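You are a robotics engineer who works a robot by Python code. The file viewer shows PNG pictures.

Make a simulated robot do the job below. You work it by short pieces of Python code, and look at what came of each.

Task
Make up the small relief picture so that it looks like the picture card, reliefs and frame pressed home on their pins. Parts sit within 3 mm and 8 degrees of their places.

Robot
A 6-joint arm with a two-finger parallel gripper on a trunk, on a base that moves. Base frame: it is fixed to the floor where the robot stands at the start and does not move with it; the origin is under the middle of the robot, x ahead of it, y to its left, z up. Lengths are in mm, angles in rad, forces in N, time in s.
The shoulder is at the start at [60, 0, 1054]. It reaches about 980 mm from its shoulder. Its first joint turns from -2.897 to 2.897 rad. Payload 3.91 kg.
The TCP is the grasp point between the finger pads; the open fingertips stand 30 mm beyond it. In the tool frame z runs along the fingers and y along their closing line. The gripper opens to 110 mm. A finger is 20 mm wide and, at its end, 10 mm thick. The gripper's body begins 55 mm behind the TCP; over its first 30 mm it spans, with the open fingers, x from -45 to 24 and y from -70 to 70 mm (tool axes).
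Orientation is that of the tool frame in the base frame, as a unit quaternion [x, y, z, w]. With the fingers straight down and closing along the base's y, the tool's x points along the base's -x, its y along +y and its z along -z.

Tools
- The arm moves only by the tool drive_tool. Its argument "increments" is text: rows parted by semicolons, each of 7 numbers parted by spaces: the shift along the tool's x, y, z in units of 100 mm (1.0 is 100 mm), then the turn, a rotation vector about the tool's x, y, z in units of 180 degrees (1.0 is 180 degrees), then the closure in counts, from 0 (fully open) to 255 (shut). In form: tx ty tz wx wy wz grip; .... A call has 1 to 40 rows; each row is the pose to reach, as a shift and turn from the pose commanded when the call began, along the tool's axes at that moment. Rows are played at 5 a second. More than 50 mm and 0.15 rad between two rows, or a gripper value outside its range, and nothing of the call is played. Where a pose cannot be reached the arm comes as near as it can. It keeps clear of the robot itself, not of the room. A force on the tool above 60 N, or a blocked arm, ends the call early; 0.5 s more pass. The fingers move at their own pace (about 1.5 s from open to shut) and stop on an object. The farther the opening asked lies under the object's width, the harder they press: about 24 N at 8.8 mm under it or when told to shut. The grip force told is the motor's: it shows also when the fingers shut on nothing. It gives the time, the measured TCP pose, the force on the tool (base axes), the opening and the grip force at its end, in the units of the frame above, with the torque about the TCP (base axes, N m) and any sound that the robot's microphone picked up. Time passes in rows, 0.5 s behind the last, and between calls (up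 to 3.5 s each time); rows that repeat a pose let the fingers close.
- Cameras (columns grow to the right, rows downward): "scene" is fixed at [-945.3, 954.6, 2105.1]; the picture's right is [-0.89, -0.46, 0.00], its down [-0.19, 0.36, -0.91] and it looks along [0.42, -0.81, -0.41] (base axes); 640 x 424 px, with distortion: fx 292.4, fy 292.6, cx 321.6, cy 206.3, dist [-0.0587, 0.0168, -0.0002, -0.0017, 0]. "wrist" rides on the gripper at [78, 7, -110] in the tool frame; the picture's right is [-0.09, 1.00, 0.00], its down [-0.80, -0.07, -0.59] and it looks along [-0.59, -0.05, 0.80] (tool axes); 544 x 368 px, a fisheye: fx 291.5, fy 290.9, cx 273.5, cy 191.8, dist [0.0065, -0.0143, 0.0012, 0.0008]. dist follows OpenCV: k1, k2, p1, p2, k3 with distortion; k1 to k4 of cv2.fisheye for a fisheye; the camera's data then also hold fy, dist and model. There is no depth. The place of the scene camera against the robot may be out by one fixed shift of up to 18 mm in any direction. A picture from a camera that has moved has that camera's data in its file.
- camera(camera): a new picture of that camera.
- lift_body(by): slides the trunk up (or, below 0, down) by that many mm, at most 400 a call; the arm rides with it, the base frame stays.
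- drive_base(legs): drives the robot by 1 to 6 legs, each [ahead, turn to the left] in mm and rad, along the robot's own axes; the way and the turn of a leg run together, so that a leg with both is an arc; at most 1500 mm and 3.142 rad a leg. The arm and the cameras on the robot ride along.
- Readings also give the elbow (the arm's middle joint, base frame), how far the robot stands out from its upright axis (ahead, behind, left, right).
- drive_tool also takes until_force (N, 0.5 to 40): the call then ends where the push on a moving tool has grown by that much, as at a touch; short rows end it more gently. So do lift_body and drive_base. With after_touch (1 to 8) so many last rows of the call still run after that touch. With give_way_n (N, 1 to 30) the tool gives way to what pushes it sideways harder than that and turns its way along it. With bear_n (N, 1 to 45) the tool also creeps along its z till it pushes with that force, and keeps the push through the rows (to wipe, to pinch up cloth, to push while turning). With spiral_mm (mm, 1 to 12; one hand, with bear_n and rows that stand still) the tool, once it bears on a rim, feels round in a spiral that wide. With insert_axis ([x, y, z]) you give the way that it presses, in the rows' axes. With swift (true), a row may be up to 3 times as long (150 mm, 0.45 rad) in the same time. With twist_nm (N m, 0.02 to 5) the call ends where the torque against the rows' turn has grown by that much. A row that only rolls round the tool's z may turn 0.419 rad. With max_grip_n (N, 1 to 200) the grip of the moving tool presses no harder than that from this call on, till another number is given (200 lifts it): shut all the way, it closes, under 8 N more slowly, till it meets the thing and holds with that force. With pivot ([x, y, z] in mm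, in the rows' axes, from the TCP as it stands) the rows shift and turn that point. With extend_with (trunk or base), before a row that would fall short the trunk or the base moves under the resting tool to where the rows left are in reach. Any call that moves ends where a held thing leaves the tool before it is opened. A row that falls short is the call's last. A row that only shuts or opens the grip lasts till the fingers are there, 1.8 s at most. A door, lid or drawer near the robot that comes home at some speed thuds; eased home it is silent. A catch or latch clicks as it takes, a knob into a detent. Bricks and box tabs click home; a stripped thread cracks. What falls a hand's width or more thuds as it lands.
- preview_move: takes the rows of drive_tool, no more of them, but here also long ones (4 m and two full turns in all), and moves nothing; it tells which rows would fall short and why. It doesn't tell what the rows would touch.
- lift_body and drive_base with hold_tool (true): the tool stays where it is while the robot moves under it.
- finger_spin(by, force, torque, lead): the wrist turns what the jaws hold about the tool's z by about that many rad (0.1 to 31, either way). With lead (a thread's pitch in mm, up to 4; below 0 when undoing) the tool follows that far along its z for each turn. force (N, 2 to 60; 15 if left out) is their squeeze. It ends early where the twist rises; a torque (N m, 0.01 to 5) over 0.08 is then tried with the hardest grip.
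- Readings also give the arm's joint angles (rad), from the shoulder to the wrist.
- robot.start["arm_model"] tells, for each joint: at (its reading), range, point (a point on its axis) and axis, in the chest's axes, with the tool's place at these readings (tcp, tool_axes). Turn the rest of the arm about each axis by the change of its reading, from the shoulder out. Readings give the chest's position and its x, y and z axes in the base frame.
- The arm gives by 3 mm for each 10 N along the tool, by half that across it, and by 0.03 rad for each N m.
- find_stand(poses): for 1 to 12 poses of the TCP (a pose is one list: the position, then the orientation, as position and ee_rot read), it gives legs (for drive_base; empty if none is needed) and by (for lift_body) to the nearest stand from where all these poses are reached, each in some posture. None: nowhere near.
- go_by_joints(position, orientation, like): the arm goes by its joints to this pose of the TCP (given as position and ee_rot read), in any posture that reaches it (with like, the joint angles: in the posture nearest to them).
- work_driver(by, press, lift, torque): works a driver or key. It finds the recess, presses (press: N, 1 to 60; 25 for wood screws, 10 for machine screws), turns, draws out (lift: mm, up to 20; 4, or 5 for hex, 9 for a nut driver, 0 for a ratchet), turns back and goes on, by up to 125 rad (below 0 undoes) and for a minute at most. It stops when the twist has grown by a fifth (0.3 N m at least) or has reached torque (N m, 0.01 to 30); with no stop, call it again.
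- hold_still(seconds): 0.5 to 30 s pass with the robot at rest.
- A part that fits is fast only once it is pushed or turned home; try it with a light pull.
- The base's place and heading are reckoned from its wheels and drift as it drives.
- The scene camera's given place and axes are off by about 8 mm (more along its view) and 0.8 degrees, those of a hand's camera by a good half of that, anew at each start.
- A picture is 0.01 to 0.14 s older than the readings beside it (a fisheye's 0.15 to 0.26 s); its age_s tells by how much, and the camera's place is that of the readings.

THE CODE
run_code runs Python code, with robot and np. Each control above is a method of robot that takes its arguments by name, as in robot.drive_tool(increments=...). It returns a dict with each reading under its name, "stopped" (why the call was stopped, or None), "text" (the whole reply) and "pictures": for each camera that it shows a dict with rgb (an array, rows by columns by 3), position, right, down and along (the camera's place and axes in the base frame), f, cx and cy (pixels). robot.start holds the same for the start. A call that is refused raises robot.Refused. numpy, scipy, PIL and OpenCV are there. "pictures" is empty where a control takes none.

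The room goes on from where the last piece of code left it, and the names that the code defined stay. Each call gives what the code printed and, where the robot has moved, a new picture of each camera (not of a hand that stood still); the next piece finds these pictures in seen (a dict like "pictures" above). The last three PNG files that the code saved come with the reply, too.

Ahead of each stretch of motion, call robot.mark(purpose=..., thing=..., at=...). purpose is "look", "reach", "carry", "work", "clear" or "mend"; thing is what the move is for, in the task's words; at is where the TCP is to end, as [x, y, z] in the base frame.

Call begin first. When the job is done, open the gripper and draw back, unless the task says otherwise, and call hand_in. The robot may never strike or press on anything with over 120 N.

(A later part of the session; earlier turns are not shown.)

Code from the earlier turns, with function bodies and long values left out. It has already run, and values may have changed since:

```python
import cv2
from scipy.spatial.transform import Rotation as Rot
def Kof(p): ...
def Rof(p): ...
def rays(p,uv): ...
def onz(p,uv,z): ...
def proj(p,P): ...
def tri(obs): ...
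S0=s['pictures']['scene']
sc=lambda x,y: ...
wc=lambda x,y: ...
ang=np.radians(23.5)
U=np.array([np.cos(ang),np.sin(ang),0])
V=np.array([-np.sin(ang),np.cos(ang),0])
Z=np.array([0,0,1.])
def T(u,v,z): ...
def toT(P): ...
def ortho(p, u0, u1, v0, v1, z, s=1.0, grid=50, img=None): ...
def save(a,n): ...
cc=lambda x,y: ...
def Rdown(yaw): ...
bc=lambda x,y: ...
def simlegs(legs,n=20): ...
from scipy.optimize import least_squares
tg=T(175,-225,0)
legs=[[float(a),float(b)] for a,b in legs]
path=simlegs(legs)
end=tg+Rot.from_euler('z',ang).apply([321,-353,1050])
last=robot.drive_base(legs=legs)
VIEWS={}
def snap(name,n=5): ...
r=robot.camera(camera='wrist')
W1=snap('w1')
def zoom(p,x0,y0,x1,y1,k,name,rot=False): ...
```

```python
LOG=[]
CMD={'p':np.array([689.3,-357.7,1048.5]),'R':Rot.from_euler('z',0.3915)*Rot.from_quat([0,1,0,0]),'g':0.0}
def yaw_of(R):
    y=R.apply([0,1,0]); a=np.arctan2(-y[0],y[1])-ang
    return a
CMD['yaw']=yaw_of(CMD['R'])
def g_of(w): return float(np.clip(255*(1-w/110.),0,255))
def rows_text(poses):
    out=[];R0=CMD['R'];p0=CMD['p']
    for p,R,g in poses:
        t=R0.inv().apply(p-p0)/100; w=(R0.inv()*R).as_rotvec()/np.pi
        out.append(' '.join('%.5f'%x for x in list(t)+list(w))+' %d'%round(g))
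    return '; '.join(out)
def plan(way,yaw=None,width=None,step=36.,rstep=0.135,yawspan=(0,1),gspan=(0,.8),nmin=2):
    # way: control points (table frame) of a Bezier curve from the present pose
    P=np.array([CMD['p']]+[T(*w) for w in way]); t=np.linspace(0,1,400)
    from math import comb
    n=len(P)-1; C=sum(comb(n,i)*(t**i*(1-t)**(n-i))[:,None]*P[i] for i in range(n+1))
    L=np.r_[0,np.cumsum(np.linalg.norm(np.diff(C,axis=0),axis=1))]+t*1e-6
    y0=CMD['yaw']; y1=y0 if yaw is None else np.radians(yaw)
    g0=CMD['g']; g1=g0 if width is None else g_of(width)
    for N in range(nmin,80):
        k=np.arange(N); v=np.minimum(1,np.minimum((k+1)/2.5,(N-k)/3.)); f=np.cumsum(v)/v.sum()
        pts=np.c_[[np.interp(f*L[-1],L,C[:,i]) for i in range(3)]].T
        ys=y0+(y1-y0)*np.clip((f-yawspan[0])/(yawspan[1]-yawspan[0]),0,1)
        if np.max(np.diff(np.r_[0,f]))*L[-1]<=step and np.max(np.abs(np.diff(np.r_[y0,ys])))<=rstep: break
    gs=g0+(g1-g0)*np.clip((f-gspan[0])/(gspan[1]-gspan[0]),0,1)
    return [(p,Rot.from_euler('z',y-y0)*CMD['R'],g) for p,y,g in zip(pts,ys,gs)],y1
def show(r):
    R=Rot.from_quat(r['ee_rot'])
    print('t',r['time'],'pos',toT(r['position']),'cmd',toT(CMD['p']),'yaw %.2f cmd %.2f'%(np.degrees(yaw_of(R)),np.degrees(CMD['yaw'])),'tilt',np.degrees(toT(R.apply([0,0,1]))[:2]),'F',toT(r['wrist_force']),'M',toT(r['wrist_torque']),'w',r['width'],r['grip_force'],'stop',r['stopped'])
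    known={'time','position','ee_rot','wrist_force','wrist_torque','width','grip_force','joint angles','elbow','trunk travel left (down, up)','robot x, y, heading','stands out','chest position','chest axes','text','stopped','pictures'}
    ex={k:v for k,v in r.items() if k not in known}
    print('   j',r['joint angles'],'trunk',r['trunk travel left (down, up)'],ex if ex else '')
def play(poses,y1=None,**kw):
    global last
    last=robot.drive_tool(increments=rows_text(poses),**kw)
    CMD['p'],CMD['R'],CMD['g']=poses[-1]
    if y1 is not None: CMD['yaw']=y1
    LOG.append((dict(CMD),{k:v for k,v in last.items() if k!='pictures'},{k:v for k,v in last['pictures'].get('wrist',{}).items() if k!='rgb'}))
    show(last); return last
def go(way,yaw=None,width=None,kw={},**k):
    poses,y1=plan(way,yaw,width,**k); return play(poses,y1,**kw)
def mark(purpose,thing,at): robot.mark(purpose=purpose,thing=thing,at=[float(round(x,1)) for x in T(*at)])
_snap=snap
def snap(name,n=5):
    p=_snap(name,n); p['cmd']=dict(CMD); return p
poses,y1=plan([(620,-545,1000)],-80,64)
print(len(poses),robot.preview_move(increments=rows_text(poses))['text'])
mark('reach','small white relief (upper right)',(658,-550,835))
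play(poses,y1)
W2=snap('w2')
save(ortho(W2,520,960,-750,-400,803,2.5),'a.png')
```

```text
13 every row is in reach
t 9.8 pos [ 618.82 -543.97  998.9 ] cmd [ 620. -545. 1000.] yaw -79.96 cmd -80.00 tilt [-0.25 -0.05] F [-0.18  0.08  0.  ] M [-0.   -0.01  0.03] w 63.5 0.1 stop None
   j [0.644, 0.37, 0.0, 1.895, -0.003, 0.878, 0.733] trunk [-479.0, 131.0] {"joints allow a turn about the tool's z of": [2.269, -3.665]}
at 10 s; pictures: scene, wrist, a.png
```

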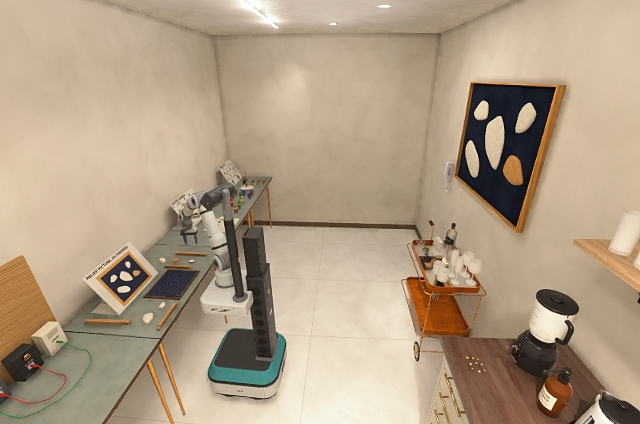

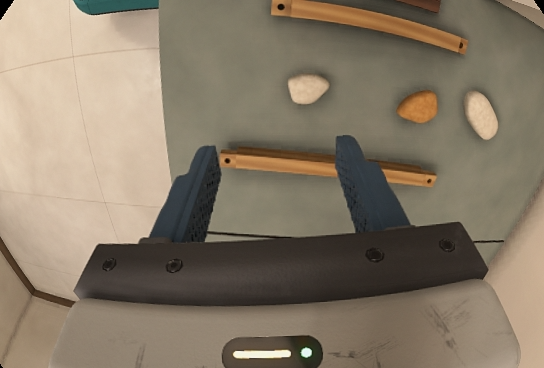

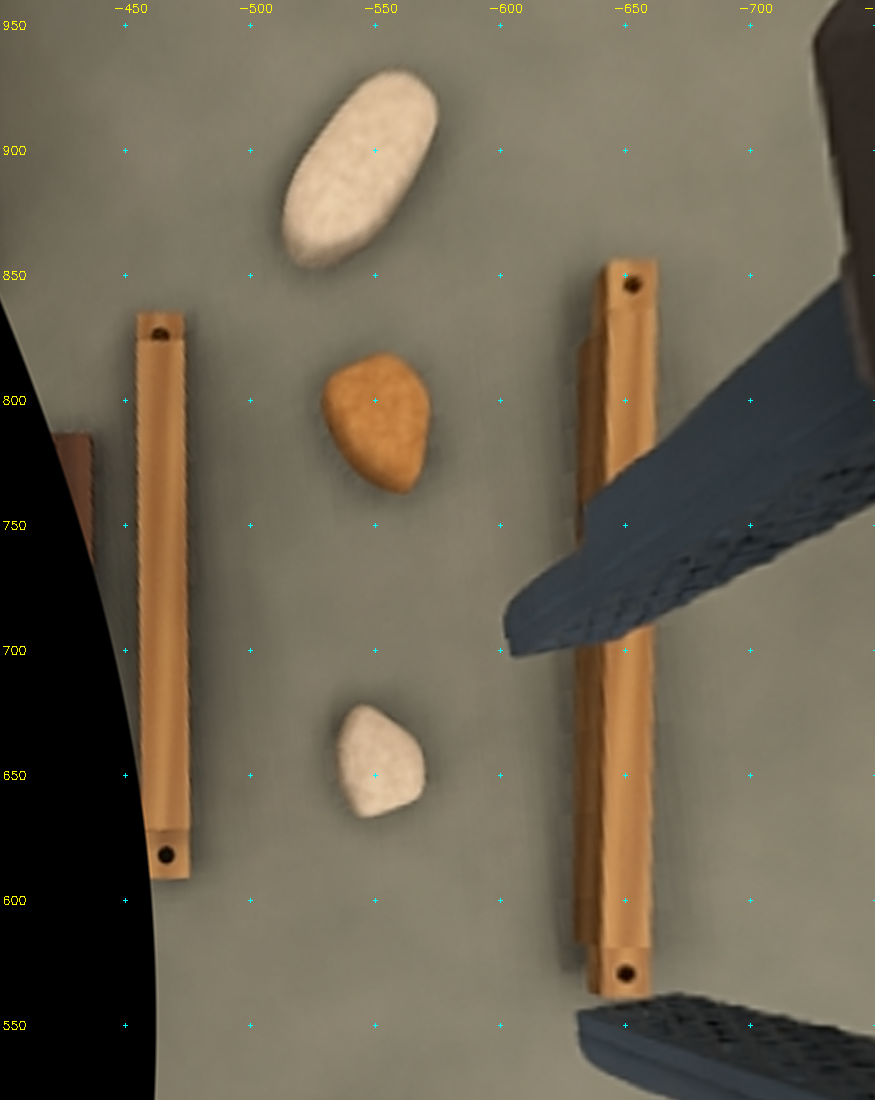

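```python
from scipy import ndimage as ndi
def contour(p,c,rmax,feat='rg',n=120,rmin=3):
    im=p['rgb'].astype(float)
    F={'rg':im[...,0]-im[...,1],'r':im[...,0],'mix':2*im[...,0]-1.5*im[...,1]}[feat]
    F=ndi.gaussian_filter(F,0.6)
    out=[]
    rs=np.arange(rmin,rmax,0.1)
    for a in np.linspace(0,2*np.pi,n,endpoint=False):
        x=c[0]+rs*np.cos(a);y=c[1]+rs*np.sin(a)
        f=ndi.map_coordinates(F,[y,x],order=3,mode='nearest');g=np.gradient(f);i=np.argmin(g)
        out.append((x[i],y[i]))
    return np.array(out)
def overlay(p,sets,box,k,name):
    x0,y0,x1,y1=[int(b) for b in box]; x0=max(x0,0);y0=max(y0,0)
    o=cv2.resize(p['rgb'][y0:y1,x0:x1],None,fx=k,fy=k,interpolation=cv2.INTER_CUBIC)
    cols=[(0,255,0),(255,0,0),(0,255,255),(255,255,0),(255,0,255)]
    for i,pts in enumerate(sets):
        for x,y in np.array(pts).reshape(-1,2):
            cv2.circle(o,(int(round(((x-x0+.5)*k-.5)*16)),int(round(((y-y0+.5)*k-.5)*16))),20,cols[i%5],-1,cv2.LINE_AA,4)
    if name: save(o,name)
    return o
c1=contour(W2,(307,88),30,'mix');c2=contour(W2,(419,107),28,'mix');c3=contour(W2,(481,115),32,'mix')
overlay(W2,[c1,c2,c3],(275,55,515,150),6,'a.png')
def widths(P):
    out=[]
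    for y in range(-90,90,5):
        a=np.radians(y);d=np.array([-np.sin(a),np.cos(a)]);e=np.array([np.cos(a),np.sin(a)])
        s_=P@d;out.append((y,round(np.ptp(s_),1)))
    return out
for c in (c1,c2,c3):
    P=toT(onz(W2,c,808))[:,:2];print(P.mean(0),[(a,float(b)) for a,b in widths(P)])
```

```text
[ 654.03 -550.08] [(-90, 43.5), (-85, 43.4), (-80, 43.3), (-75, 43.1), (-70, 42.7), (-65, 42.7), (-60, 42.8), (-55, 42.8), (-50, 42.6), (-45, 42.2), (-40, 41.5), (-35, 40.9), (-30, 40.0), (-25, 38.9), (-20, 37.7), (-15, 36.7), (-10, 36.1), (-5, 35.4), (0, 34.4), (5, 33.7), (10, 33.9), (15, 34.2), (20, 34.5), (25, 34.5), (30, 35.0), (35, 35.7), (40, 36.1), (45, 36.5), (50, 36.9), (55, 37.7), (60, 39.2), (65, 40.4), (70, 41.6), (75, 42.5), (80, 43.1), (85, 43.5)]
[ 789.29 -550.78] [(-90, 54.1), (-85, 54.5), (-80, 54.7), (-75, 54.5), (-70, 54.1), (-65, 53.7), (-60, 53.6), (-55, 53.6), (-50, 53.2), (-45, 52.5), (-40, 51.5), (-35, 50.3), (-30, 48.9), (-25, 47.4), (-20, 46.0), (-15, 44.5), (-10, 42.8), (-5, 41.7), (0, 41.4), (5, 41.1), (10, 41.1), (15, 40.9), (20, 40.7), (25, 40.2), (30, 40.5), (35, 41.0), (40, 41.6), (45, 42.4), (50, 43.6), (55, 44.8), (60, 46.4), (65, 48.1), (70, 49.5), (75, 51.0), (80, 52.3), (85, 53.4)]
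[ 887.69 -541.68] [(-90, 76.4), (-85, 73.2), (-80, 69.5), (-75, 65.5), (-70, 61.6), (-65, 58.2), (-60, 54.9), (-55, 52.0), (-50, 48.8), (-45, 45.3), (-40, 42.7), (-35, 41.1), (-30, 41.2), (-25, 43.2), (-20, 45.8), (-15, 49.2), (-10, 52.8), (-5, 56.5), (0, 60.1), (5, 64.0), (10, 67.7), (15, 71.0), (20, 74.4), (25, 77.3), (30, 79.6), (35, 81.6), (40, 83.3), (45, 84.6), (50, 85.7), (55, 86.2), (60, 86.2), (65, 85.9), (70, 85.1), (75, 83.7), (80, 81.7), (85, 79.1)]
at 10 s; pictures: a.png
```

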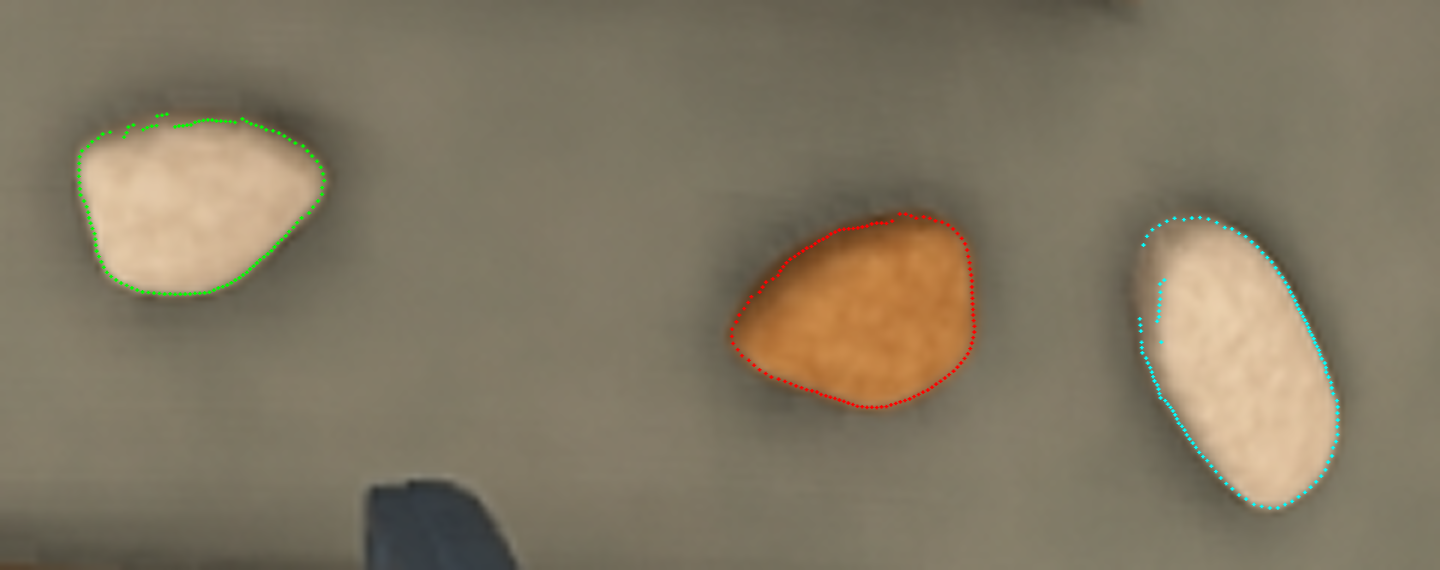

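```python
go([(650,-549,975),(654,-549,915)],-170,60)
W3=snap('w3')
save(ortho(W3,520,790,-680,-220,803,3),'a.png')
zoom(W3,0,0,544,260,2.5,'b.png')
```

```text
t 13.0 pos [ 652.31 -547.19  915.6 ] cmd [ 654. -549.  915.] yaw -170.26 cmd -170.00 tilt [-0.21  0.14] F [0.38 0.38 0.1 ] M [ 0.    0.   -0.04] w 60.5 0.0 stop None
   j [0.611, 0.562, 0.0, 1.855, -0.002, 0.728, 2.344] trunk [-479.0, 131.0] {"joints allow a turn about the tool's z of": [0.524, -5.236]}
at 13 s; pictures: scene, wrist, a.png, b.png
```

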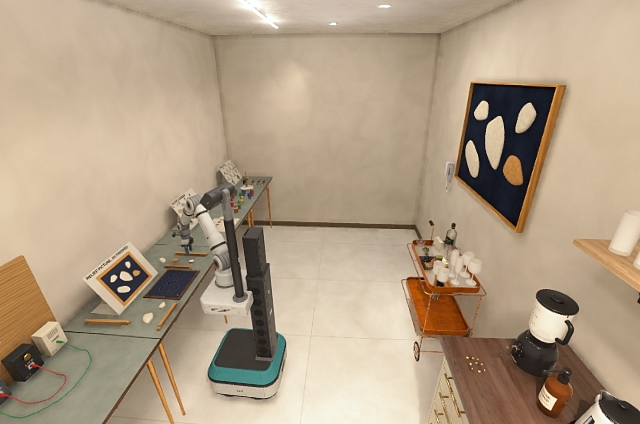

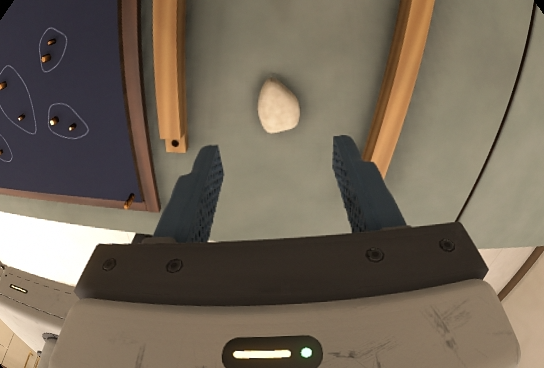

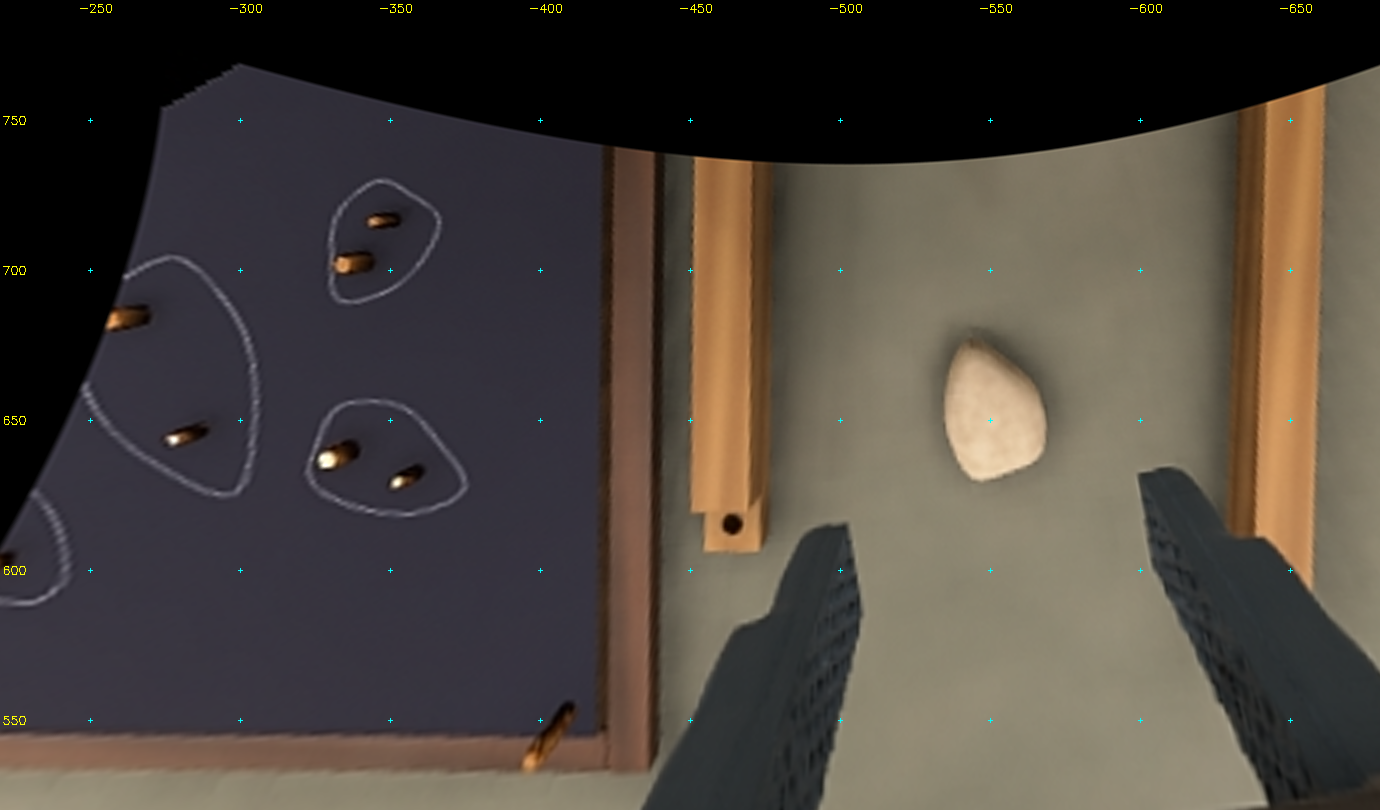

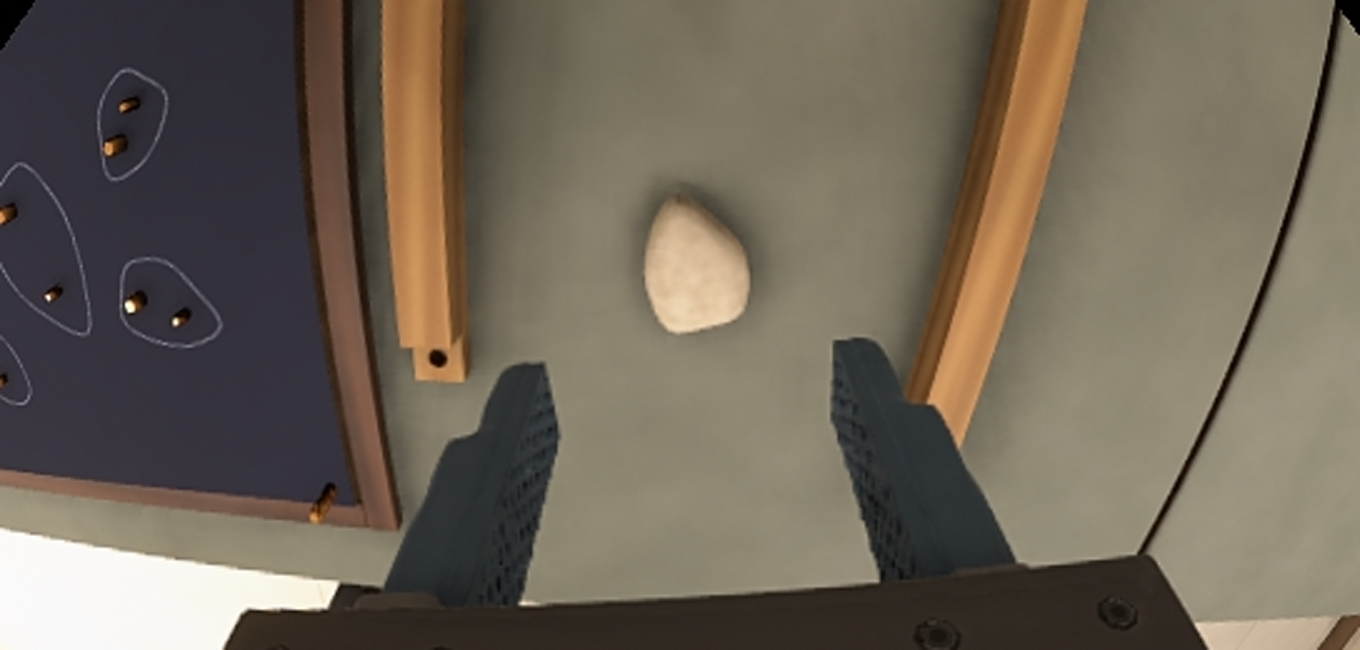

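```python
for n,p in VIEWS.items():
    R=Rot.from_quat(p['q']); print(n,R.inv().apply(p['position']-p['tcp']), np.round((R.inv().as_matrix()@Rof(p)).T.ravel(),4).tolist())
    if 'cmd' in p:
        R=p['cmd']['R']; print('  cmd',R.inv().apply(p['position']-p['cmd']['p']), np.round((R.inv().as_matrix()@Rof(p)).T.ravel(),4).tolist())
def crop(p,c,h=10,k=16,pts=None,label=''):
    x0=int(round(c[0]))-h;y0=int(round(c[1]))-h
    im=cv2.copyMakeBorder(p['rgb'],60,60,60,60,cv2.BORDER_CONSTANT)
    o=cv2.resize(im[y0+60:y0+60+2*h+1,x0+60:x0+60+2*h+1],None,fx=k,fy=k,interpolation=cv2.INTER_CUBIC)
    for x in range(x0,x0+2*h+1):
        X=int((x-x0+.5)*k); cv2.line(o,(X,0),(X,8 if x%5==0 else 3),(255,255,0),1)
        if x%5==0: cv2.putText(o,str(x),(X-12,20),0,.38,(255,255,0),1)
    for y in range(y0,y0+2*h+1):
        Y=int((y-y0+.5)*k); cv2.line(o,(0,Y),(8 if y%5==0 else 3,Y),(255,255,0),1)
        if y%5==0: cv2.putText(o,str(y),(10,Y+4),0,.38,(255,255,0),1)
    for x,y in (np.array(pts).reshape(-1,2) if pts is not None else [c]):
        cv2.circle(o,(int((x-x0+.5)*k),int((y-y0+.5)*k)),2,(0,255,0),-1)
    cv2.putText(o,label,(30,o.shape[0]-8),0,.5,(0,255,255),1)
    return o
def montage(ims,nc,name):
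    while len(ims)%nc: ims=ims+[np.zeros_like(ims[0])]
    save(np.vstack([np.hstack(ims[i:i+nc]) for i in range(0,len(ims),nc)]),name)
FP={'w1':[(175.5,149.5),(183,177),(377.5,134),(374.5,163)],'w2':[(214.5,145),(221.5,174),(335.5,136),(334.5,165)],'w3':[(217,145),(223.7,174),(333,136),(331.7,165)]}
montage([crop(VIEWS[n],c,label=n) for n in FP for c in FP[n]],4,'a.png')
```

```text
w1 [  78.05    7.15 -111.6 ] [-0.0877, 0.9962, -0.0006, -0.8023, -0.0709, -0.5927, -0.5905, -0.0514, 0.8054]
w2 [  76.61    6.62 -110.94] [-0.0845, 0.9964, 0.0002, -0.802, -0.0678, -0.5935, -0.5914, -0.0503, 0.8048]
  cmd [  77.85    6.08 -109.8 ] [-0.0838, 0.9965, 0.0046, -0.802, -0.0646, -0.5939, -0.5915, -0.0535, 0.8045]
w3 [  79.65    8.23 -106.99] [-0.0894, 0.996, 0.0013, -0.8003, -0.071, -0.5956, -0.593, -0.0544, 0.8033]
  cmd [  78.61    6.84 -107.3 ] [-0.0939, 0.9956, 0.0041, -0.798, -0.0727, -0.5984, -0.5954, -0.0595, 0.8012]
at 13 s; pictures: a.png
```

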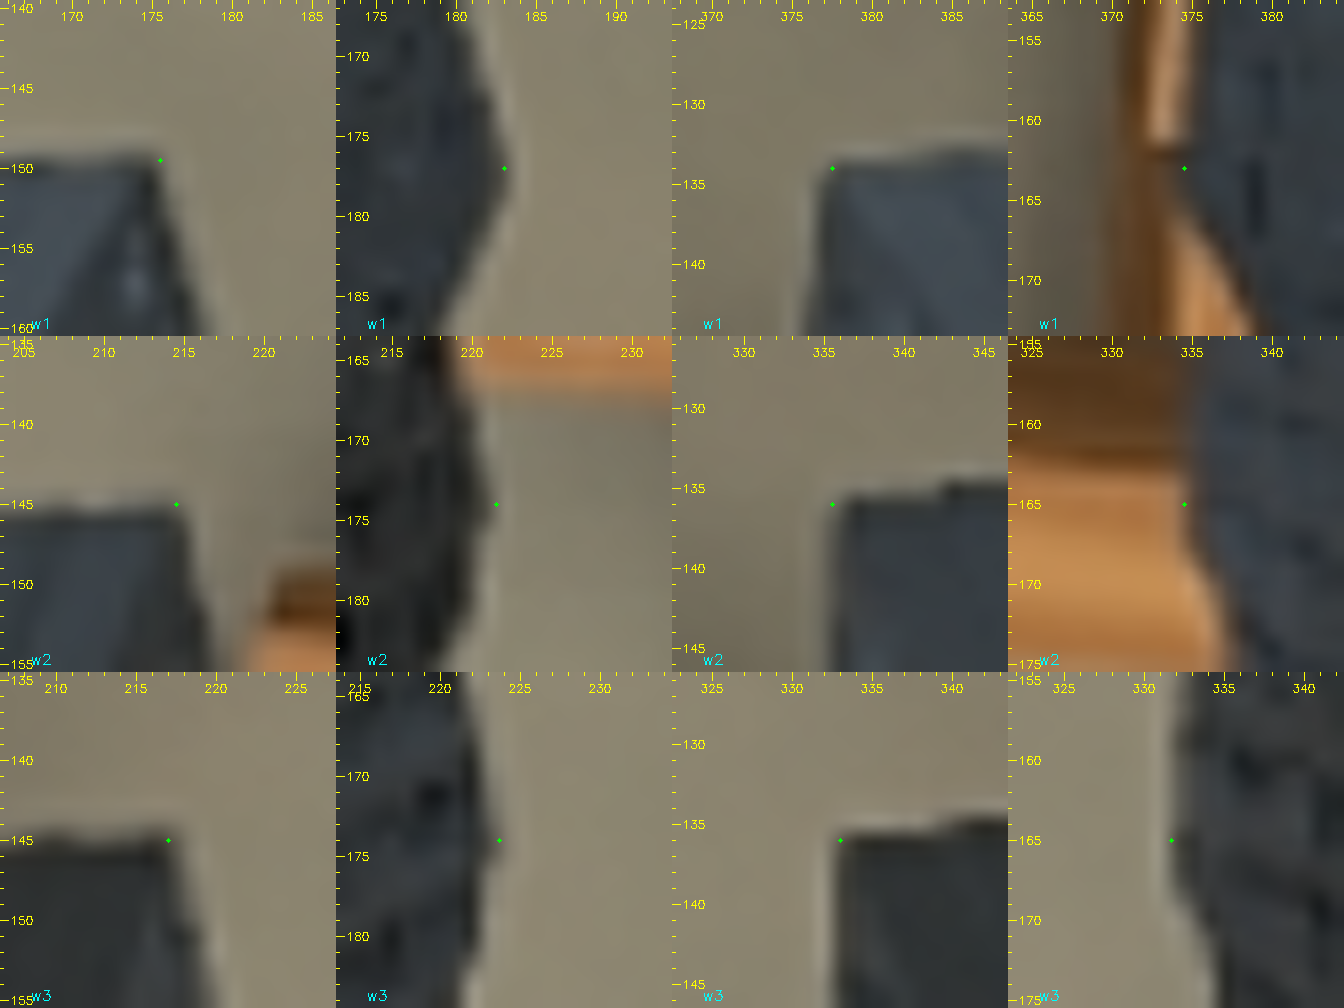

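```python
FP={'w1':[(175.3,149.3),(183.6,178),(377.0,133.9),(373.8,164)],'w2':[(214.8,144.9),(221.4,174.6),(335.6,135.5),(334.6,166)],'w3':[(217.4,144.7),(223.9,174.5),(332.8,135.6),(332.0,166)]}
def o2p(p,x,y,u1,v1,s,z): return proj(p,T(u1-(y+.5)/s,v1-(x+.5)/s,z))[0]
a1=lambda x,y:o2p(W1,x,y,850,-100,2,805);a2=lambda x,y:o2p(W2,x,y,960,-400,2.5,803);a3=lambda x,y:o2p(W3,x,y,790,-220,3,803)
cand=[('w1','LH',a1(1082,536)),('w2','LH',a2(626,973)),('w2','SH',a2(166,854)),('w3','SH',a3(732,524)),
('w1','JC',a1(681,633)),('w3','JC',a3(655,771)),('w2','SC',a2(189,878)),('w3','SC',a3(760,551)),
('w1','LC',a1(1101,560)),('w2','LC',a2(649,997)),('w1','pNR',a1(601,561)),('w3','pNR',a3(529,765)),
('w1','oK',a1(463,400)),('w3','oK',a3(327,460)),('w1','oN',a1(509,413)),('w3','oN',a3(396,482)),
('w1','bN',a1(363,388)),('w3','bN',a3(172,439)),('w1','SC',a1(751,486)),('w1','JCi',a1(643,599))]
montage([crop(VIEWS[v],c,h=8,k=16,label=v+' '+n+' %.1f %.1f'%tuple(c)) for v,n,c in cand],4,'a.png')
```

```text
at 13 s; pictures: a.png
```

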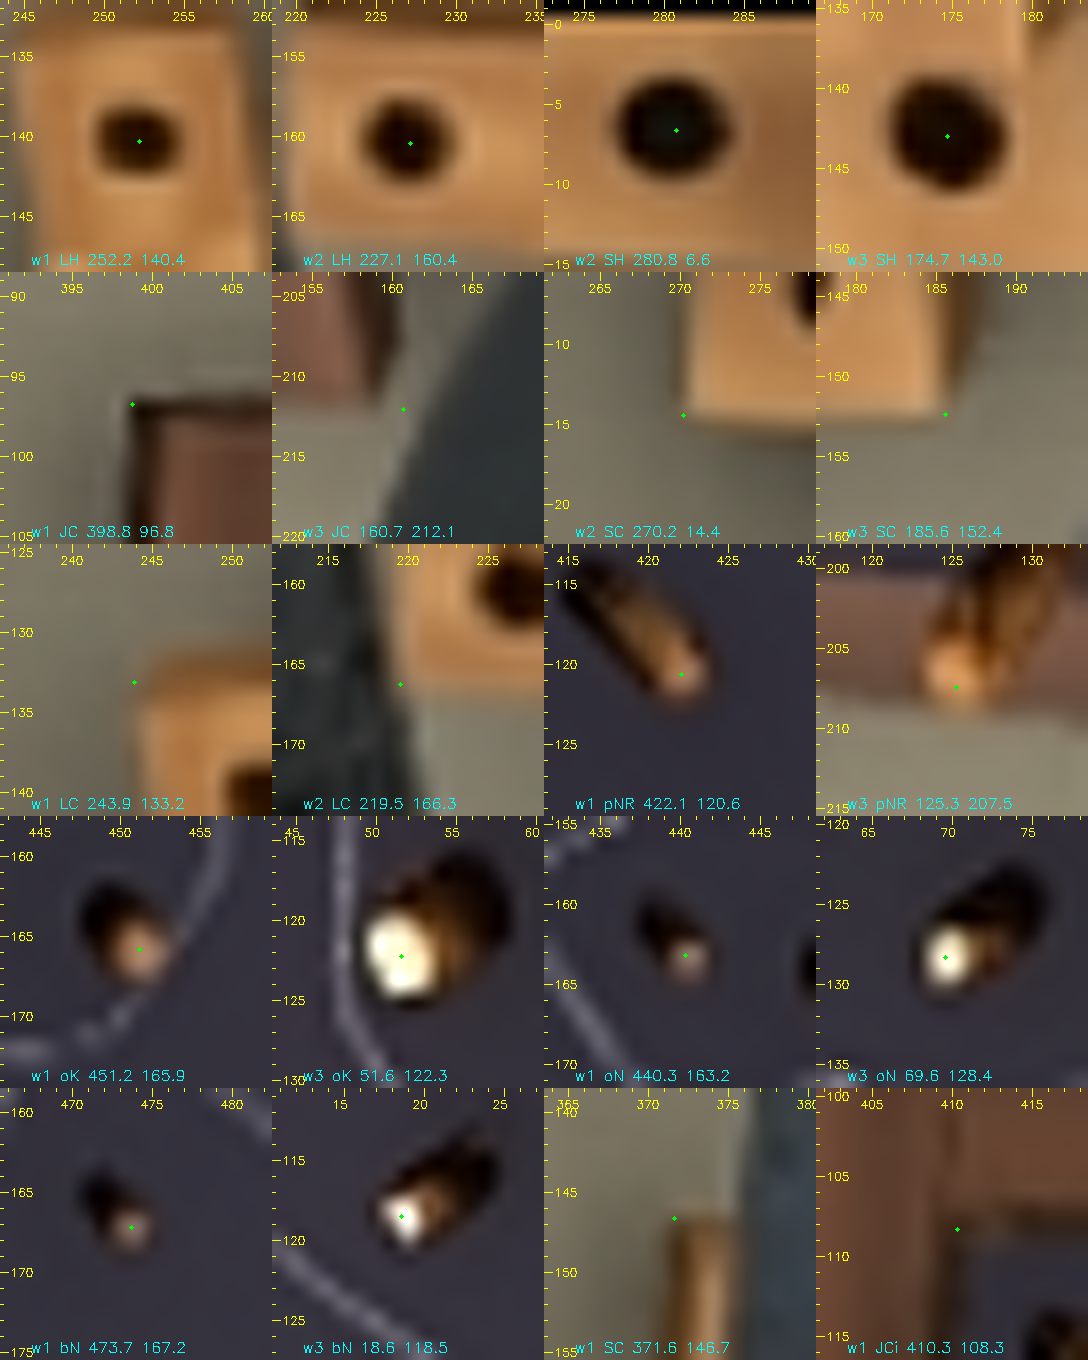

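```python
HE_t0=np.array([78,7,-110.])
_M=np.array([[-0.0872,0.9962,0],[-0.8015,-0.0701,-0.594],[-0.5917,-0.0518,0.8045]]).T
HE_R0=Rot.from_matrix(_M)
OBS=[('w1','LH',(252.1,140.3)),('w2','LH',(226.9,160.3)),('w2','SH',(280.4,6.5)),('w3','SH',(174.8,142.8)),
('w2','SC',(270.4,14.8)),('w3','SC',(185.5,152.8)),('w1','SC',(373.3,146.8)),('w1','pNR',(421.9,120.7)),('w3','pNR',(125.1,206.7)),
('w1','oK',(451.1,166.0)),('w3','oK',(51.5,122.2)),('w1','oN',(440.5,163.4)),('w3','oN',(69.7,128.3)),('w1','bN',(473.7,167.3)),('w3','bN',(18.6,118.6))]
def ridgeimg(p):
    im=p['rgb'].astype(float);B=ndi.gaussian_filter(im[...,2],0.6)
    bad=ndi.binary_dilation((im[...,0]-im[...,2]>14)|(im[...,1]-im[...,2]>4),iterations=2)
    return B,bad
def ridge_radial(p,c,rmax,n=90,rmin=4):
    B,bad=ridgeimg(p);out=[];rs=np.arange(rmin,rmax,0.1)
    for a in np.linspace(0,2*np.pi,n,endpoint=False):
        x=c[0]+rs*np.cos(a);y=c[1]+rs*np.sin(a)
        f=ndi.map_coordinates(B,[y,x],order=3,mode='nearest');b=ndi.map_coordinates(bad.astype(float),[y,x],order=0,cval=1)>0
        sco=np.full(len(f),-99.);sco[20:-20]=f[20:-20]-np.maximum(f[:-40],f[40:]);sco[b]=-99;sco[f<np.median(f)+10]=-99
        i=np.argmax(sco)
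        if sco[i]>10:
            i=i-5+np.argmax(f[i-5:i+6]);out.append((x[i],y[i]))
    return np.array(out)
RID={}
RID['w1','O']=ridge_radial(W1,(444,162),19);RID['w1','B']=ridge_radial(W1,(474,173),24);RID['w1','L']=ridge_radial(W1,(507,148),21);RID['w1','A']=ridge_radial(W1,(495,189),15,rmin=2)
RID['w3','O']=ridge_radial(W3,(66,121),28);RID['w3','S']=ridge_radial(W3,(52,49),28);RID['w3','B']=ridge_radial(W3,(14,100),44)
OC={'O':(640,-348),'B':(667,-277),'L':(620,-212),'A':(707,-212),'S':(711,-348)}
KF=10
def fbasis(th): 
    k=np.arange(1,KF+1);return np.c_[np.ones(len(th)),np.cos(np.outer(th,k)),np.sin(np.outer(th,k))]
def prior_pose(p):
    Rc=Rot.from_matrix(Rof(p))*HE_R0.inv(); Rs=[Rc,Rot.from_quat(p['q'])]
    if 'cmd' in p and not p.get('nocmd'): Rs.append(p['cmd']['R'])
    R=Rot.concatenate(Rs).mean()
    ps=[p['position']-Rc.apply(HE_t0),p['tcp']]
    if 'cmd' in p and not p.get('nocmd'): ps.append(p['cmd']['p'])
    return np.mean(ps,0),R
def camfrom(p,tp,tR,he):
    Rc=(tR*Rot.from_rotvec(he[3:]*1e-3)*HE_R0).as_matrix()
    q={k:p[k] for k in ('f','fy','cx','cy','dist','model','rgb')}
    q.update(position=tp+tR.apply(HE_t0+he[:3]),right=Rc[:,0],down=Rc[:,1],along=Rc[:,2],tp=tp,tR=tR)
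    return q
PAR={'he':np.zeros(6),'fin':np.array([9.,0,0]),'zb':np.array([806.]),'hp':np.array([9.])}
def BA(verbose=True):
    global CAM
    vs=sorted({o[0] for o in OBS}|{k[0] for k in RID})
    pri={v:prior_pose(VIEWS[v]) for v in vs}
    for v in vs: PAR.setdefault('v_'+v,np.zeros(6))
    for n in {o[1] for o in OBS}:
        if 'p_'+n not in PAR:
            ob=[(VIEWS[v],np.array(c)) for v,m,c in OBS if m==n]
            PAR['p_'+n]=toT(tri(ob)[0]) if len(ob)>1 else toT(onz(ob[0][0],ob[0][1],815)[0])
    for v,n in RID: PAR.setdefault('o_'+n,np.r_[22.,np.zeros(2*KF)])
    keys=['he','fin','zb','hp']+['v_'+v for v in vs]+sorted({'p_'+o[1] for o in OBS})
    onames=sorted({k[1] for k in RID})
    idx=np.cumsum([0]+[len(PAR[k]) for k in keys])
    nrm={k:(rays(VIEWS[k[0]],RID[k])@Rof(VIEWS[k[0]])) for k in RID}
    reg=np.diag(np.r_[0,np.arange(1,KF+1)**2,np.arange(1,KF+1)**2]*0.03)
    WT={n:None for n in onames}
    def rob(r,c=2.): return np.sign(r)*c*np.sqrt(np.log1p((r/c)**2))
    def res(x,full=False):
        P={k:x[idx[i]:idx[i+1]] for i,k in enumerate(keys)};he=P['he'];D={}
        D['he']=np.r_[he[:3]/3.5,he[3:]/7.];f=P['fin'];D['fin']=np.array([(f[0]-9)/1.5,f[1]/.7,f[2]/.5])
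        cams={}
        for v in vs:
            d=P['v_'+v];cams[v]=camfrom(VIEWS[v],pri[v][0]+d[:3],Rot.from_rotvec(d[3:]*1e-3)*pri[v][1],he);D['v_'+v]=np.r_[d[:3]/.8,d[3:]/2.5]
        c0=camfrom(W1,np.zeros(3),Rot.identity(),he)
        for v,pts in FP.items():
            w=VIEWS[v]['width']/2+f[1];X=[[f[0],-w,30+f[2]],[-f[0],-w,30+f[2]],[f[0],w,30+f[2]],[-f[0],w,30+f[2]]]
            D['f_'+v]=((proj(c0,X)-pts)/np.array([[.6,.6],[.6,1.2]]*2)).ravel()
        for v,n,c in OBS: D[v+n]=rob((proj(cams[v],T(*P['p_'+n]))[0]-c)/.3)
        for k in keys:
            if k.startswith('p_') and len(k)==4 and k[-1] in 'KN' and k[2].islower(): D['h'+k]=np.array([(P[k][2]-P['zb'][0]-P['hp'][0])/.1])
        for n in onames:
            Q=[];sg=[]
            for (v,m),nr in nrm.items():
                if m!=n: continue
                d=nr@Rof(cams[v]).T;o=cams[v]['position'];t=(P['zb'][0]-o[2])/d[:,2];Q.append(toT(o+d*t[:,None])[:,:2]-OC[n]);sg.append(t/291*.45)
            Q=np.vstack(Q);sg=np.concatenate(sg);A=fbasis(np.arctan2(Q[:,1],Q[:,0]));r=np.hypot(*Q.T)
            w=(1 if WT[n] is None else WT[n])/sg
            co=np.linalg.solve((A*w[:,None]).T@(A*w[:,None])+reg@reg,(A*w[:,None]).T@(r*w))
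            D['o_'+n]=np.r_[(A@co-r)*w,reg@co]
            if full: P['o_'+n]=co;P['e_'+n]=(A@co-r)/sg
        if full: return P,D,cams
        return np.concatenate(list(D.values()))
    x=np.concatenate([PAR[k] for k in keys])
    for c in (8,3,1.5,1.5):
        for j in range(3):
            P,D,cams=res(x,True)
            for n in onames: WT[n]=1/np.sqrt(1+(P['e_'+n]/c)**4)
        r=least_squares(res,x,method='lm',max_nfev=8*len(x));x=r.x
    P,D,CAM=res(x,True);PAR.update(P)
    sd=np.sqrt(np.diag(np.linalg.pinv(r.jac.T@r.jac)))
    if verbose:
        for i,k in enumerate(keys): print(k,P[k],'+-',sd[idx[i]:idx[i+1]])
        print({k:round(float(np.sqrt(np.mean(d**2))),1) for k,d in D.items()})
def outline(n,N=120):
    th=np.linspace(0,2*np.pi,N,endpoint=False);r=fbasis(th)@PAR['o_'+n];return np.c_[r*np.cos(th),r*np.sin(th)]+OC[n]
def T2(Q,z): Q=np.array(Q).reshape(-1,2);return Q[:,:1]*U+Q[:,1:2]*V+np.reshape(z,(-1,1))*Z
import time;t0=time.time();BA();print(time.time()-t0)
overlay(W1,[np.vstack([RID[k] for k in RID if k[0]=='w1']),np.vstack([proj(CAM['w1'],T2(outline(n,60),PAR['zb'][0])) for n in OC])],(420,120,530,205),10,'a.png')
overlay(W3,[np.vstack([RID[k] for k in RID if k[0]=='w3']),np.vstack([proj(CAM['w3'],T2(outline(n,60),PAR['zb'][0])) for n in OC])],(0,20,110,170),7,'b.png');
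```

```text
he [-1.17 -2.08 -0.14 -2.    8.29 -1.69] +- [0.75 0.41 0.98 2.1  2.91 2.29]
fin [9.66 0.79 0.  ] +- [0.18 0.26 0.5 ]
zb [808.9] +- [1.35]
hp [7.61] +- [0.34]
v_w1 [-0.52  0.86 -0.03  3.04  0.98 -4.32] +- [0.7  0.67 0.72 2.19 2.28 1.91]
v_w2 [ 0.02  0.14  0.47 -0.18  0.11  1.52] +- [0.67 0.62 0.77 2.29 2.37 2.44]
v_w3 [ 0.59 -0.51 -0.44  2.73 -0.27  3.98] +- [0.67 0.52 0.76 2.23 2.3  2.01]
p_LH [ 572.05 -638.82  819.14] +- [0.77 0.78 1.69]
p_SC [ 607.78 -474.16  806.74] +- [0.75 0.57 1.84]
p_SH [ 616.79 -464.8   806.14] +- [0.73 0.61 1.88]
p_bN [ 646.87 -292.29  816.51] +- [0.72 0.92 1.37]
p_oK [ 640.93 -340.95  816.51] +- [0.64 0.77 1.37]
p_oN [ 634.29 -362.92  816.52] +- [0.61 0.71 1.37]
p_pNR [ 557.88 -413.59  827.95] +- [0.59 0.63 1.36]
{'he': 0.6, 'fin': 0.7, 'v_w1': 1.0, 'v_w2': 0.4, 'v_w3': 0.9, 'f_w1': 0.2, 'f_w2': 0.2, 'f_w3': 0.3, 'w1LH': 0.6, 'w2LH': 0.6, 'w2SH': 0.0, 'w3SH': 0.0, 'w2SC': 0.5, 'w3SC': 0.2, 'w1SC': 2.4, 'w1pNR': 0.4, 'w3pNR': 0.3, 'w1oK': 0.4, 'w3oK': 0.2, 'w1oN': 0.2, 'w3oN': 0.1, 'w1bN': 0.4, 'w3bN': 0.3, 'hp_bN': 0.0, 'hp_oK': 0.0, 'hp_oN': 0.1, 'o_A': 0.2, 'o_B': 0.5, 'o_L': 0.3, 'o_O': 0.3, 'o_S': 0.2}
4.320711851119995
at 13 s; pictures: a.png, b.png
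```

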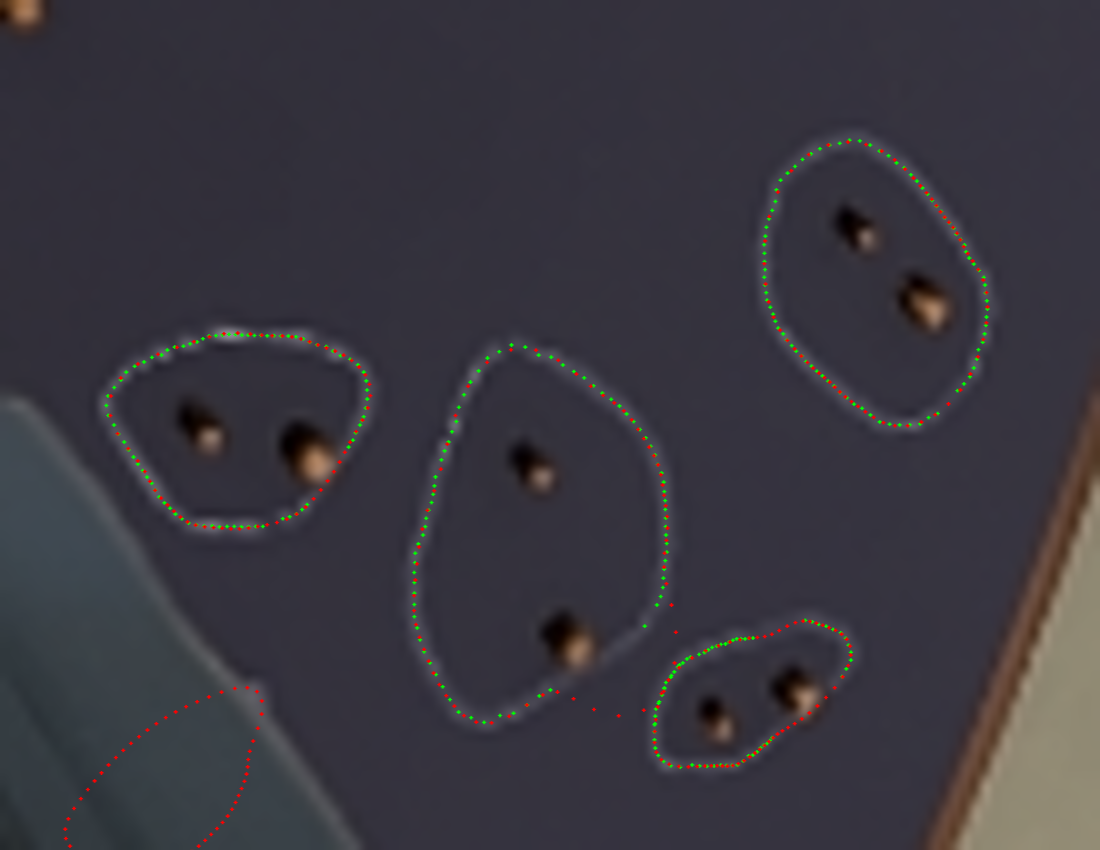

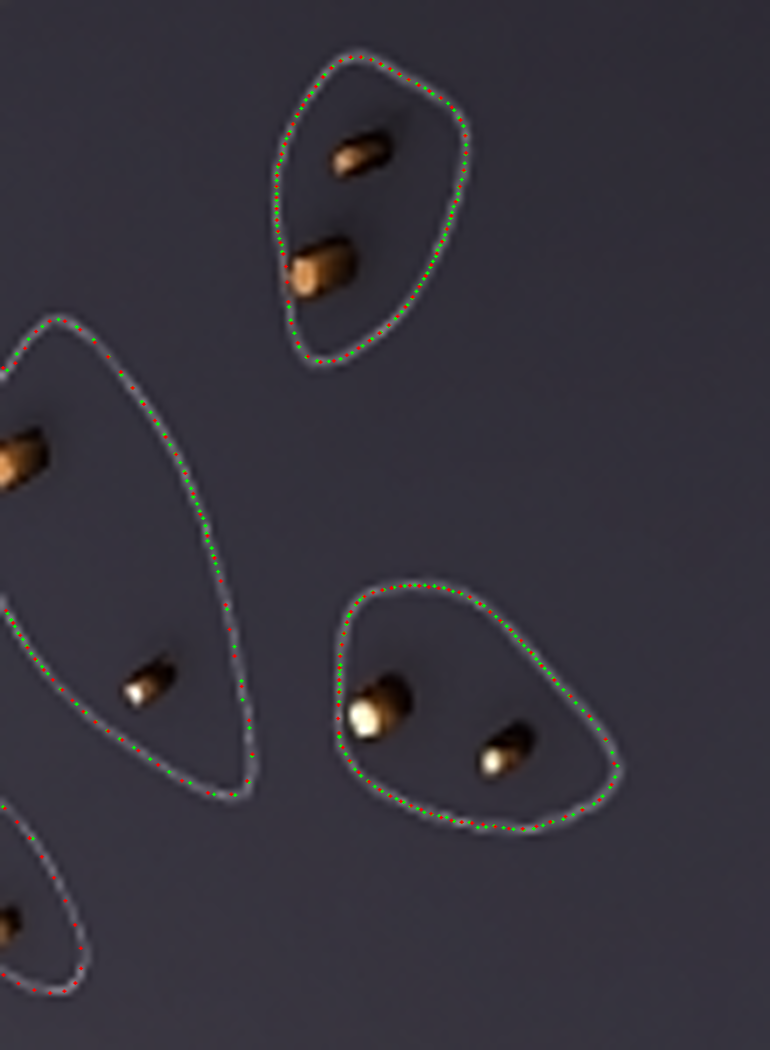

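```python
OBS=[o for o in OBS if o[:2]!=('w1','SC')]
q=RID['w1','B'];RID['w1','B']=q[~((q[:,0]>484.5)&(q[:,1]>183.5))]
BA(False)
SIL={}
SIL['w1']=contour(W1,(321,180),20,'rg');SIL['w2']=contour(W2,(307,88),28,'rg');SIL['w3']=contour(W3,(278,105),38,'rg')
ims=[overlay(VIEWS[v],[SIL[v][::2]],(c[0]-36,c[1]-36,c[0]+36,c[1]+36),7,None) for v,c in (('w1',(321,180)),('w2',(307,88)),('w3',(278,105)))]
def rgimg(p):
    im=p['rgb'].astype(float);f=np.clip((im[...,0]-im[...,1])*6,0,255).astype(np.uint8);return {'rgb':np.dstack([f]*3)}
ims+=[overlay(rgimg(VIEWS[v]),[],(c[0]-36,c[1]-36,c[0]+36,c[1]+36),7,None) for v,c in (('w1',(321,180)),('w2',(307,88)),('w3',(278,105)))]
montage(ims,3,'a.png')
```

```text
at 13 s; pictures: a.png
```

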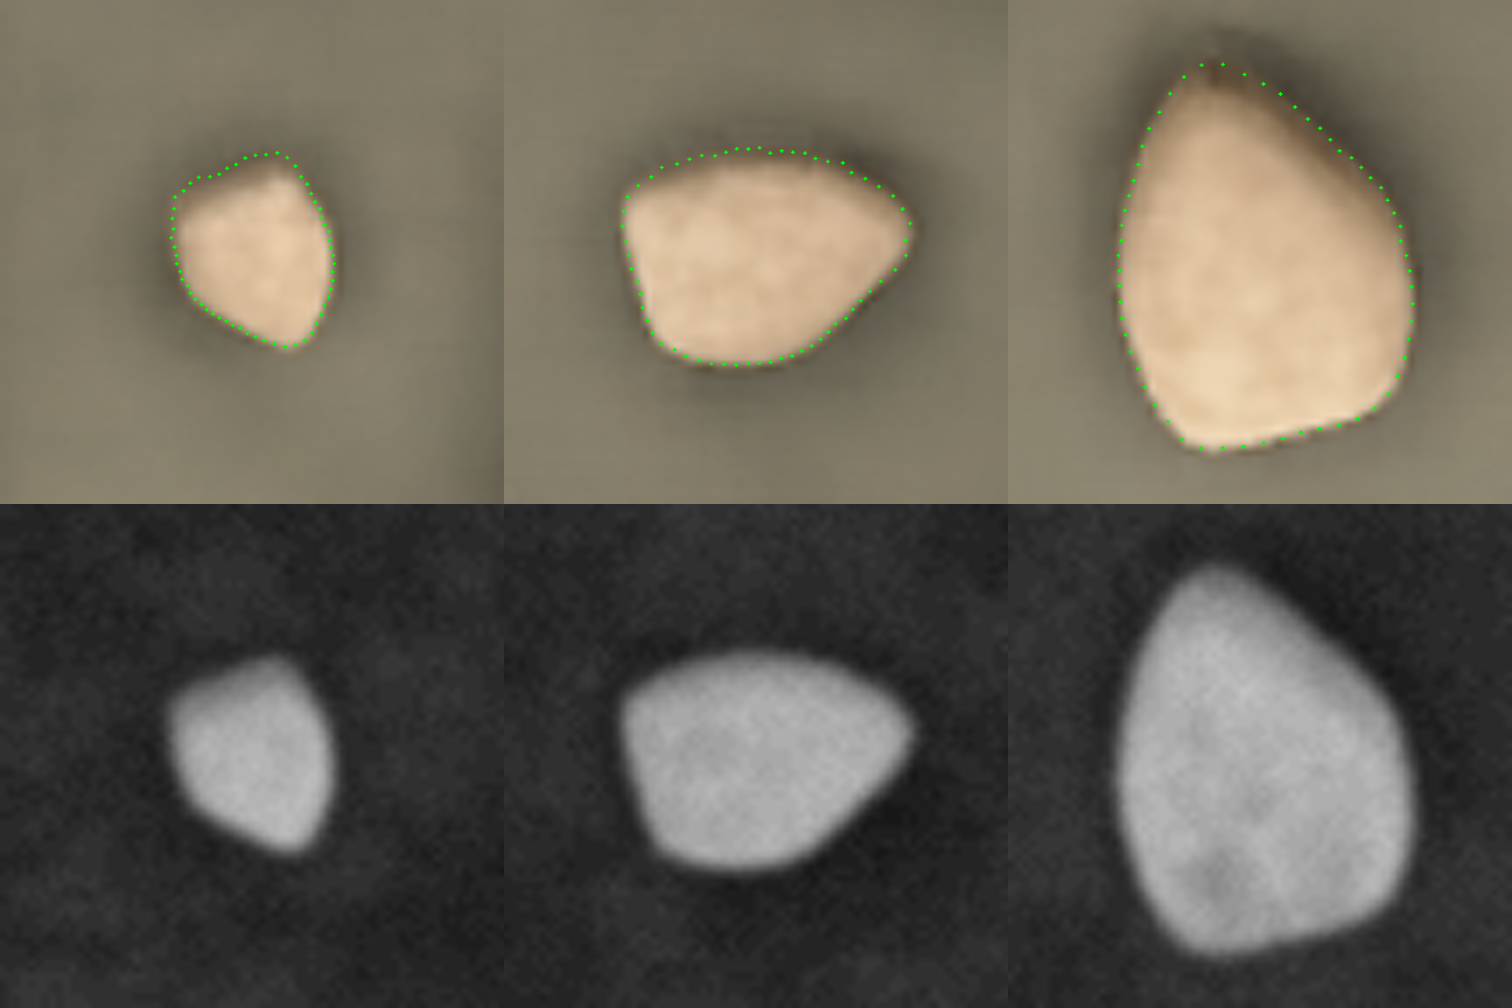

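```python
from scipy.spatial import ConvexHull
def centroid(Q):
    x,y=Q.T;x1,y1=np.roll(x,-1),np.roll(y,-1);c=x*y1-x1*y;return np.array([((x+x1)*c).sum(),((y+y1)*c).sum()])/(3*c.sum())
def R2(a): return np.array([[np.cos(a),-np.sin(a)],[np.sin(a),np.cos(a)]])
def relief_pts(n,sh):
    # model points relative to outline's centroid, in board orientation; sh=(scale,h1,hd,sd)
    Q=outline(n,100);Q=Q-centroid(Q);s0,h1,hd,sd=sh
    out=[np.c_[Q*s0,np.zeros(len(Q))]]
    for a in np.radians([0,10,20,30,40,50,60,75,90]): out.append(np.c_[Q*s0*(1-sd*(1-np.cos(a))),np.full(len(Q),h1+hd*np.sin(a))])
    return np.vstack(out)
def place_pts(M,u,v,z,th): return T2(M[:,:2]@R2(th).T+[u,v],M[:,2]+z)
def hull_dist(q,pts):
    e=ConvexHull(q).equations;return (pts@e[:,:2].T+e[:,2]).max(1)
def hullpts(q): return q[ConvexHull(q).vertices]
def fit_relief(n,sil,x0,sig):
    x0=np.array(x0,float)
    def res(x):
        X=place_pts(relief_pts(n,x[4:]),x[0],x[1],x[2],np.radians(x[3]))
        return np.concatenate([hull_dist(proj(CAM[v],X),c)/.6 for v,c in sil.items()]+[(x-x0)/sig])
    r=least_squares(res,x0,loss='soft_l1',diff_step=None,x_scale=[1,1,1,1,.02,1,1,.1])
    sd=np.sqrt(np.diag(np.linalg.pinv(r.jac.T@r.jac)))
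    print(n,r.x,'+-',sd,'rms px %.2f'%(np.sqrt(np.mean(r.fun**2))*.6));return r.x
for n in 'SA':
  for th in (-150,-100,30,90):
    x=fit_relief(n,SIL,[654,-549,799,th,1,8,8,.6],[20,20,5,60,.1,5,5,.3])
```

```text
S [ 653.8  -549.09  797.17 -127.02    1.02   10.35    1.74    0.65] +- [0.07 0.05 0.38 0.44 0.   0.58 4.57 0.31] rms px 0.36
S [ 653.8  -549.09  807.5  -127.03    1.02  -10.31    8.      0.6 ] +- [0.07 0.05 0.29 0.44 0.   0.58 5.   0.3 ] rms px 0.38
S [ 654.14 -549.18  793.04   28.99    0.97   17.56    1.35    0.64] +- [0.16 0.09 0.74 0.77 0.01 1.03 8.05 0.3 ] rms px 2.08
S [ 654.08 -549.74  788.66   84.12    0.93   17.4    17.73    0.79] +- [0.13 0.12 0.8  0.75 0.01 2.25 4.23 0.31] rms px 1.98
A [ 653.73 -549.25  800.94  -83.52    0.96    4.07    1.8     0.63] +- [0.14 0.09 0.71 0.54 0.01 1.06 5.69 0.3 ] rms px 1.36
A [ 653.73 -549.25  800.94  -83.52    0.96    4.07    1.81    0.63] +- [0.14 0.09 0.71 0.54 0.01 1.06 5.69 0.3 ] rms px 1.36
A [ 654.11 -549.87  788.17  120.02    0.86   16.19   13.45    0.3 ] +- [0.17 0.11 0.97 0.79 0.01 3.4  4.26 0.23] rms px 2.04
A [ 654.05 -549.87  788.93  119.73    0.87   11.65   16.28    0.23] +- [0.17 0.11 0.98 0.8  0.01 4.22 4.12 0.13] rms px 2.04
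at 13 s; pictures: none, as the robot has not moved
```

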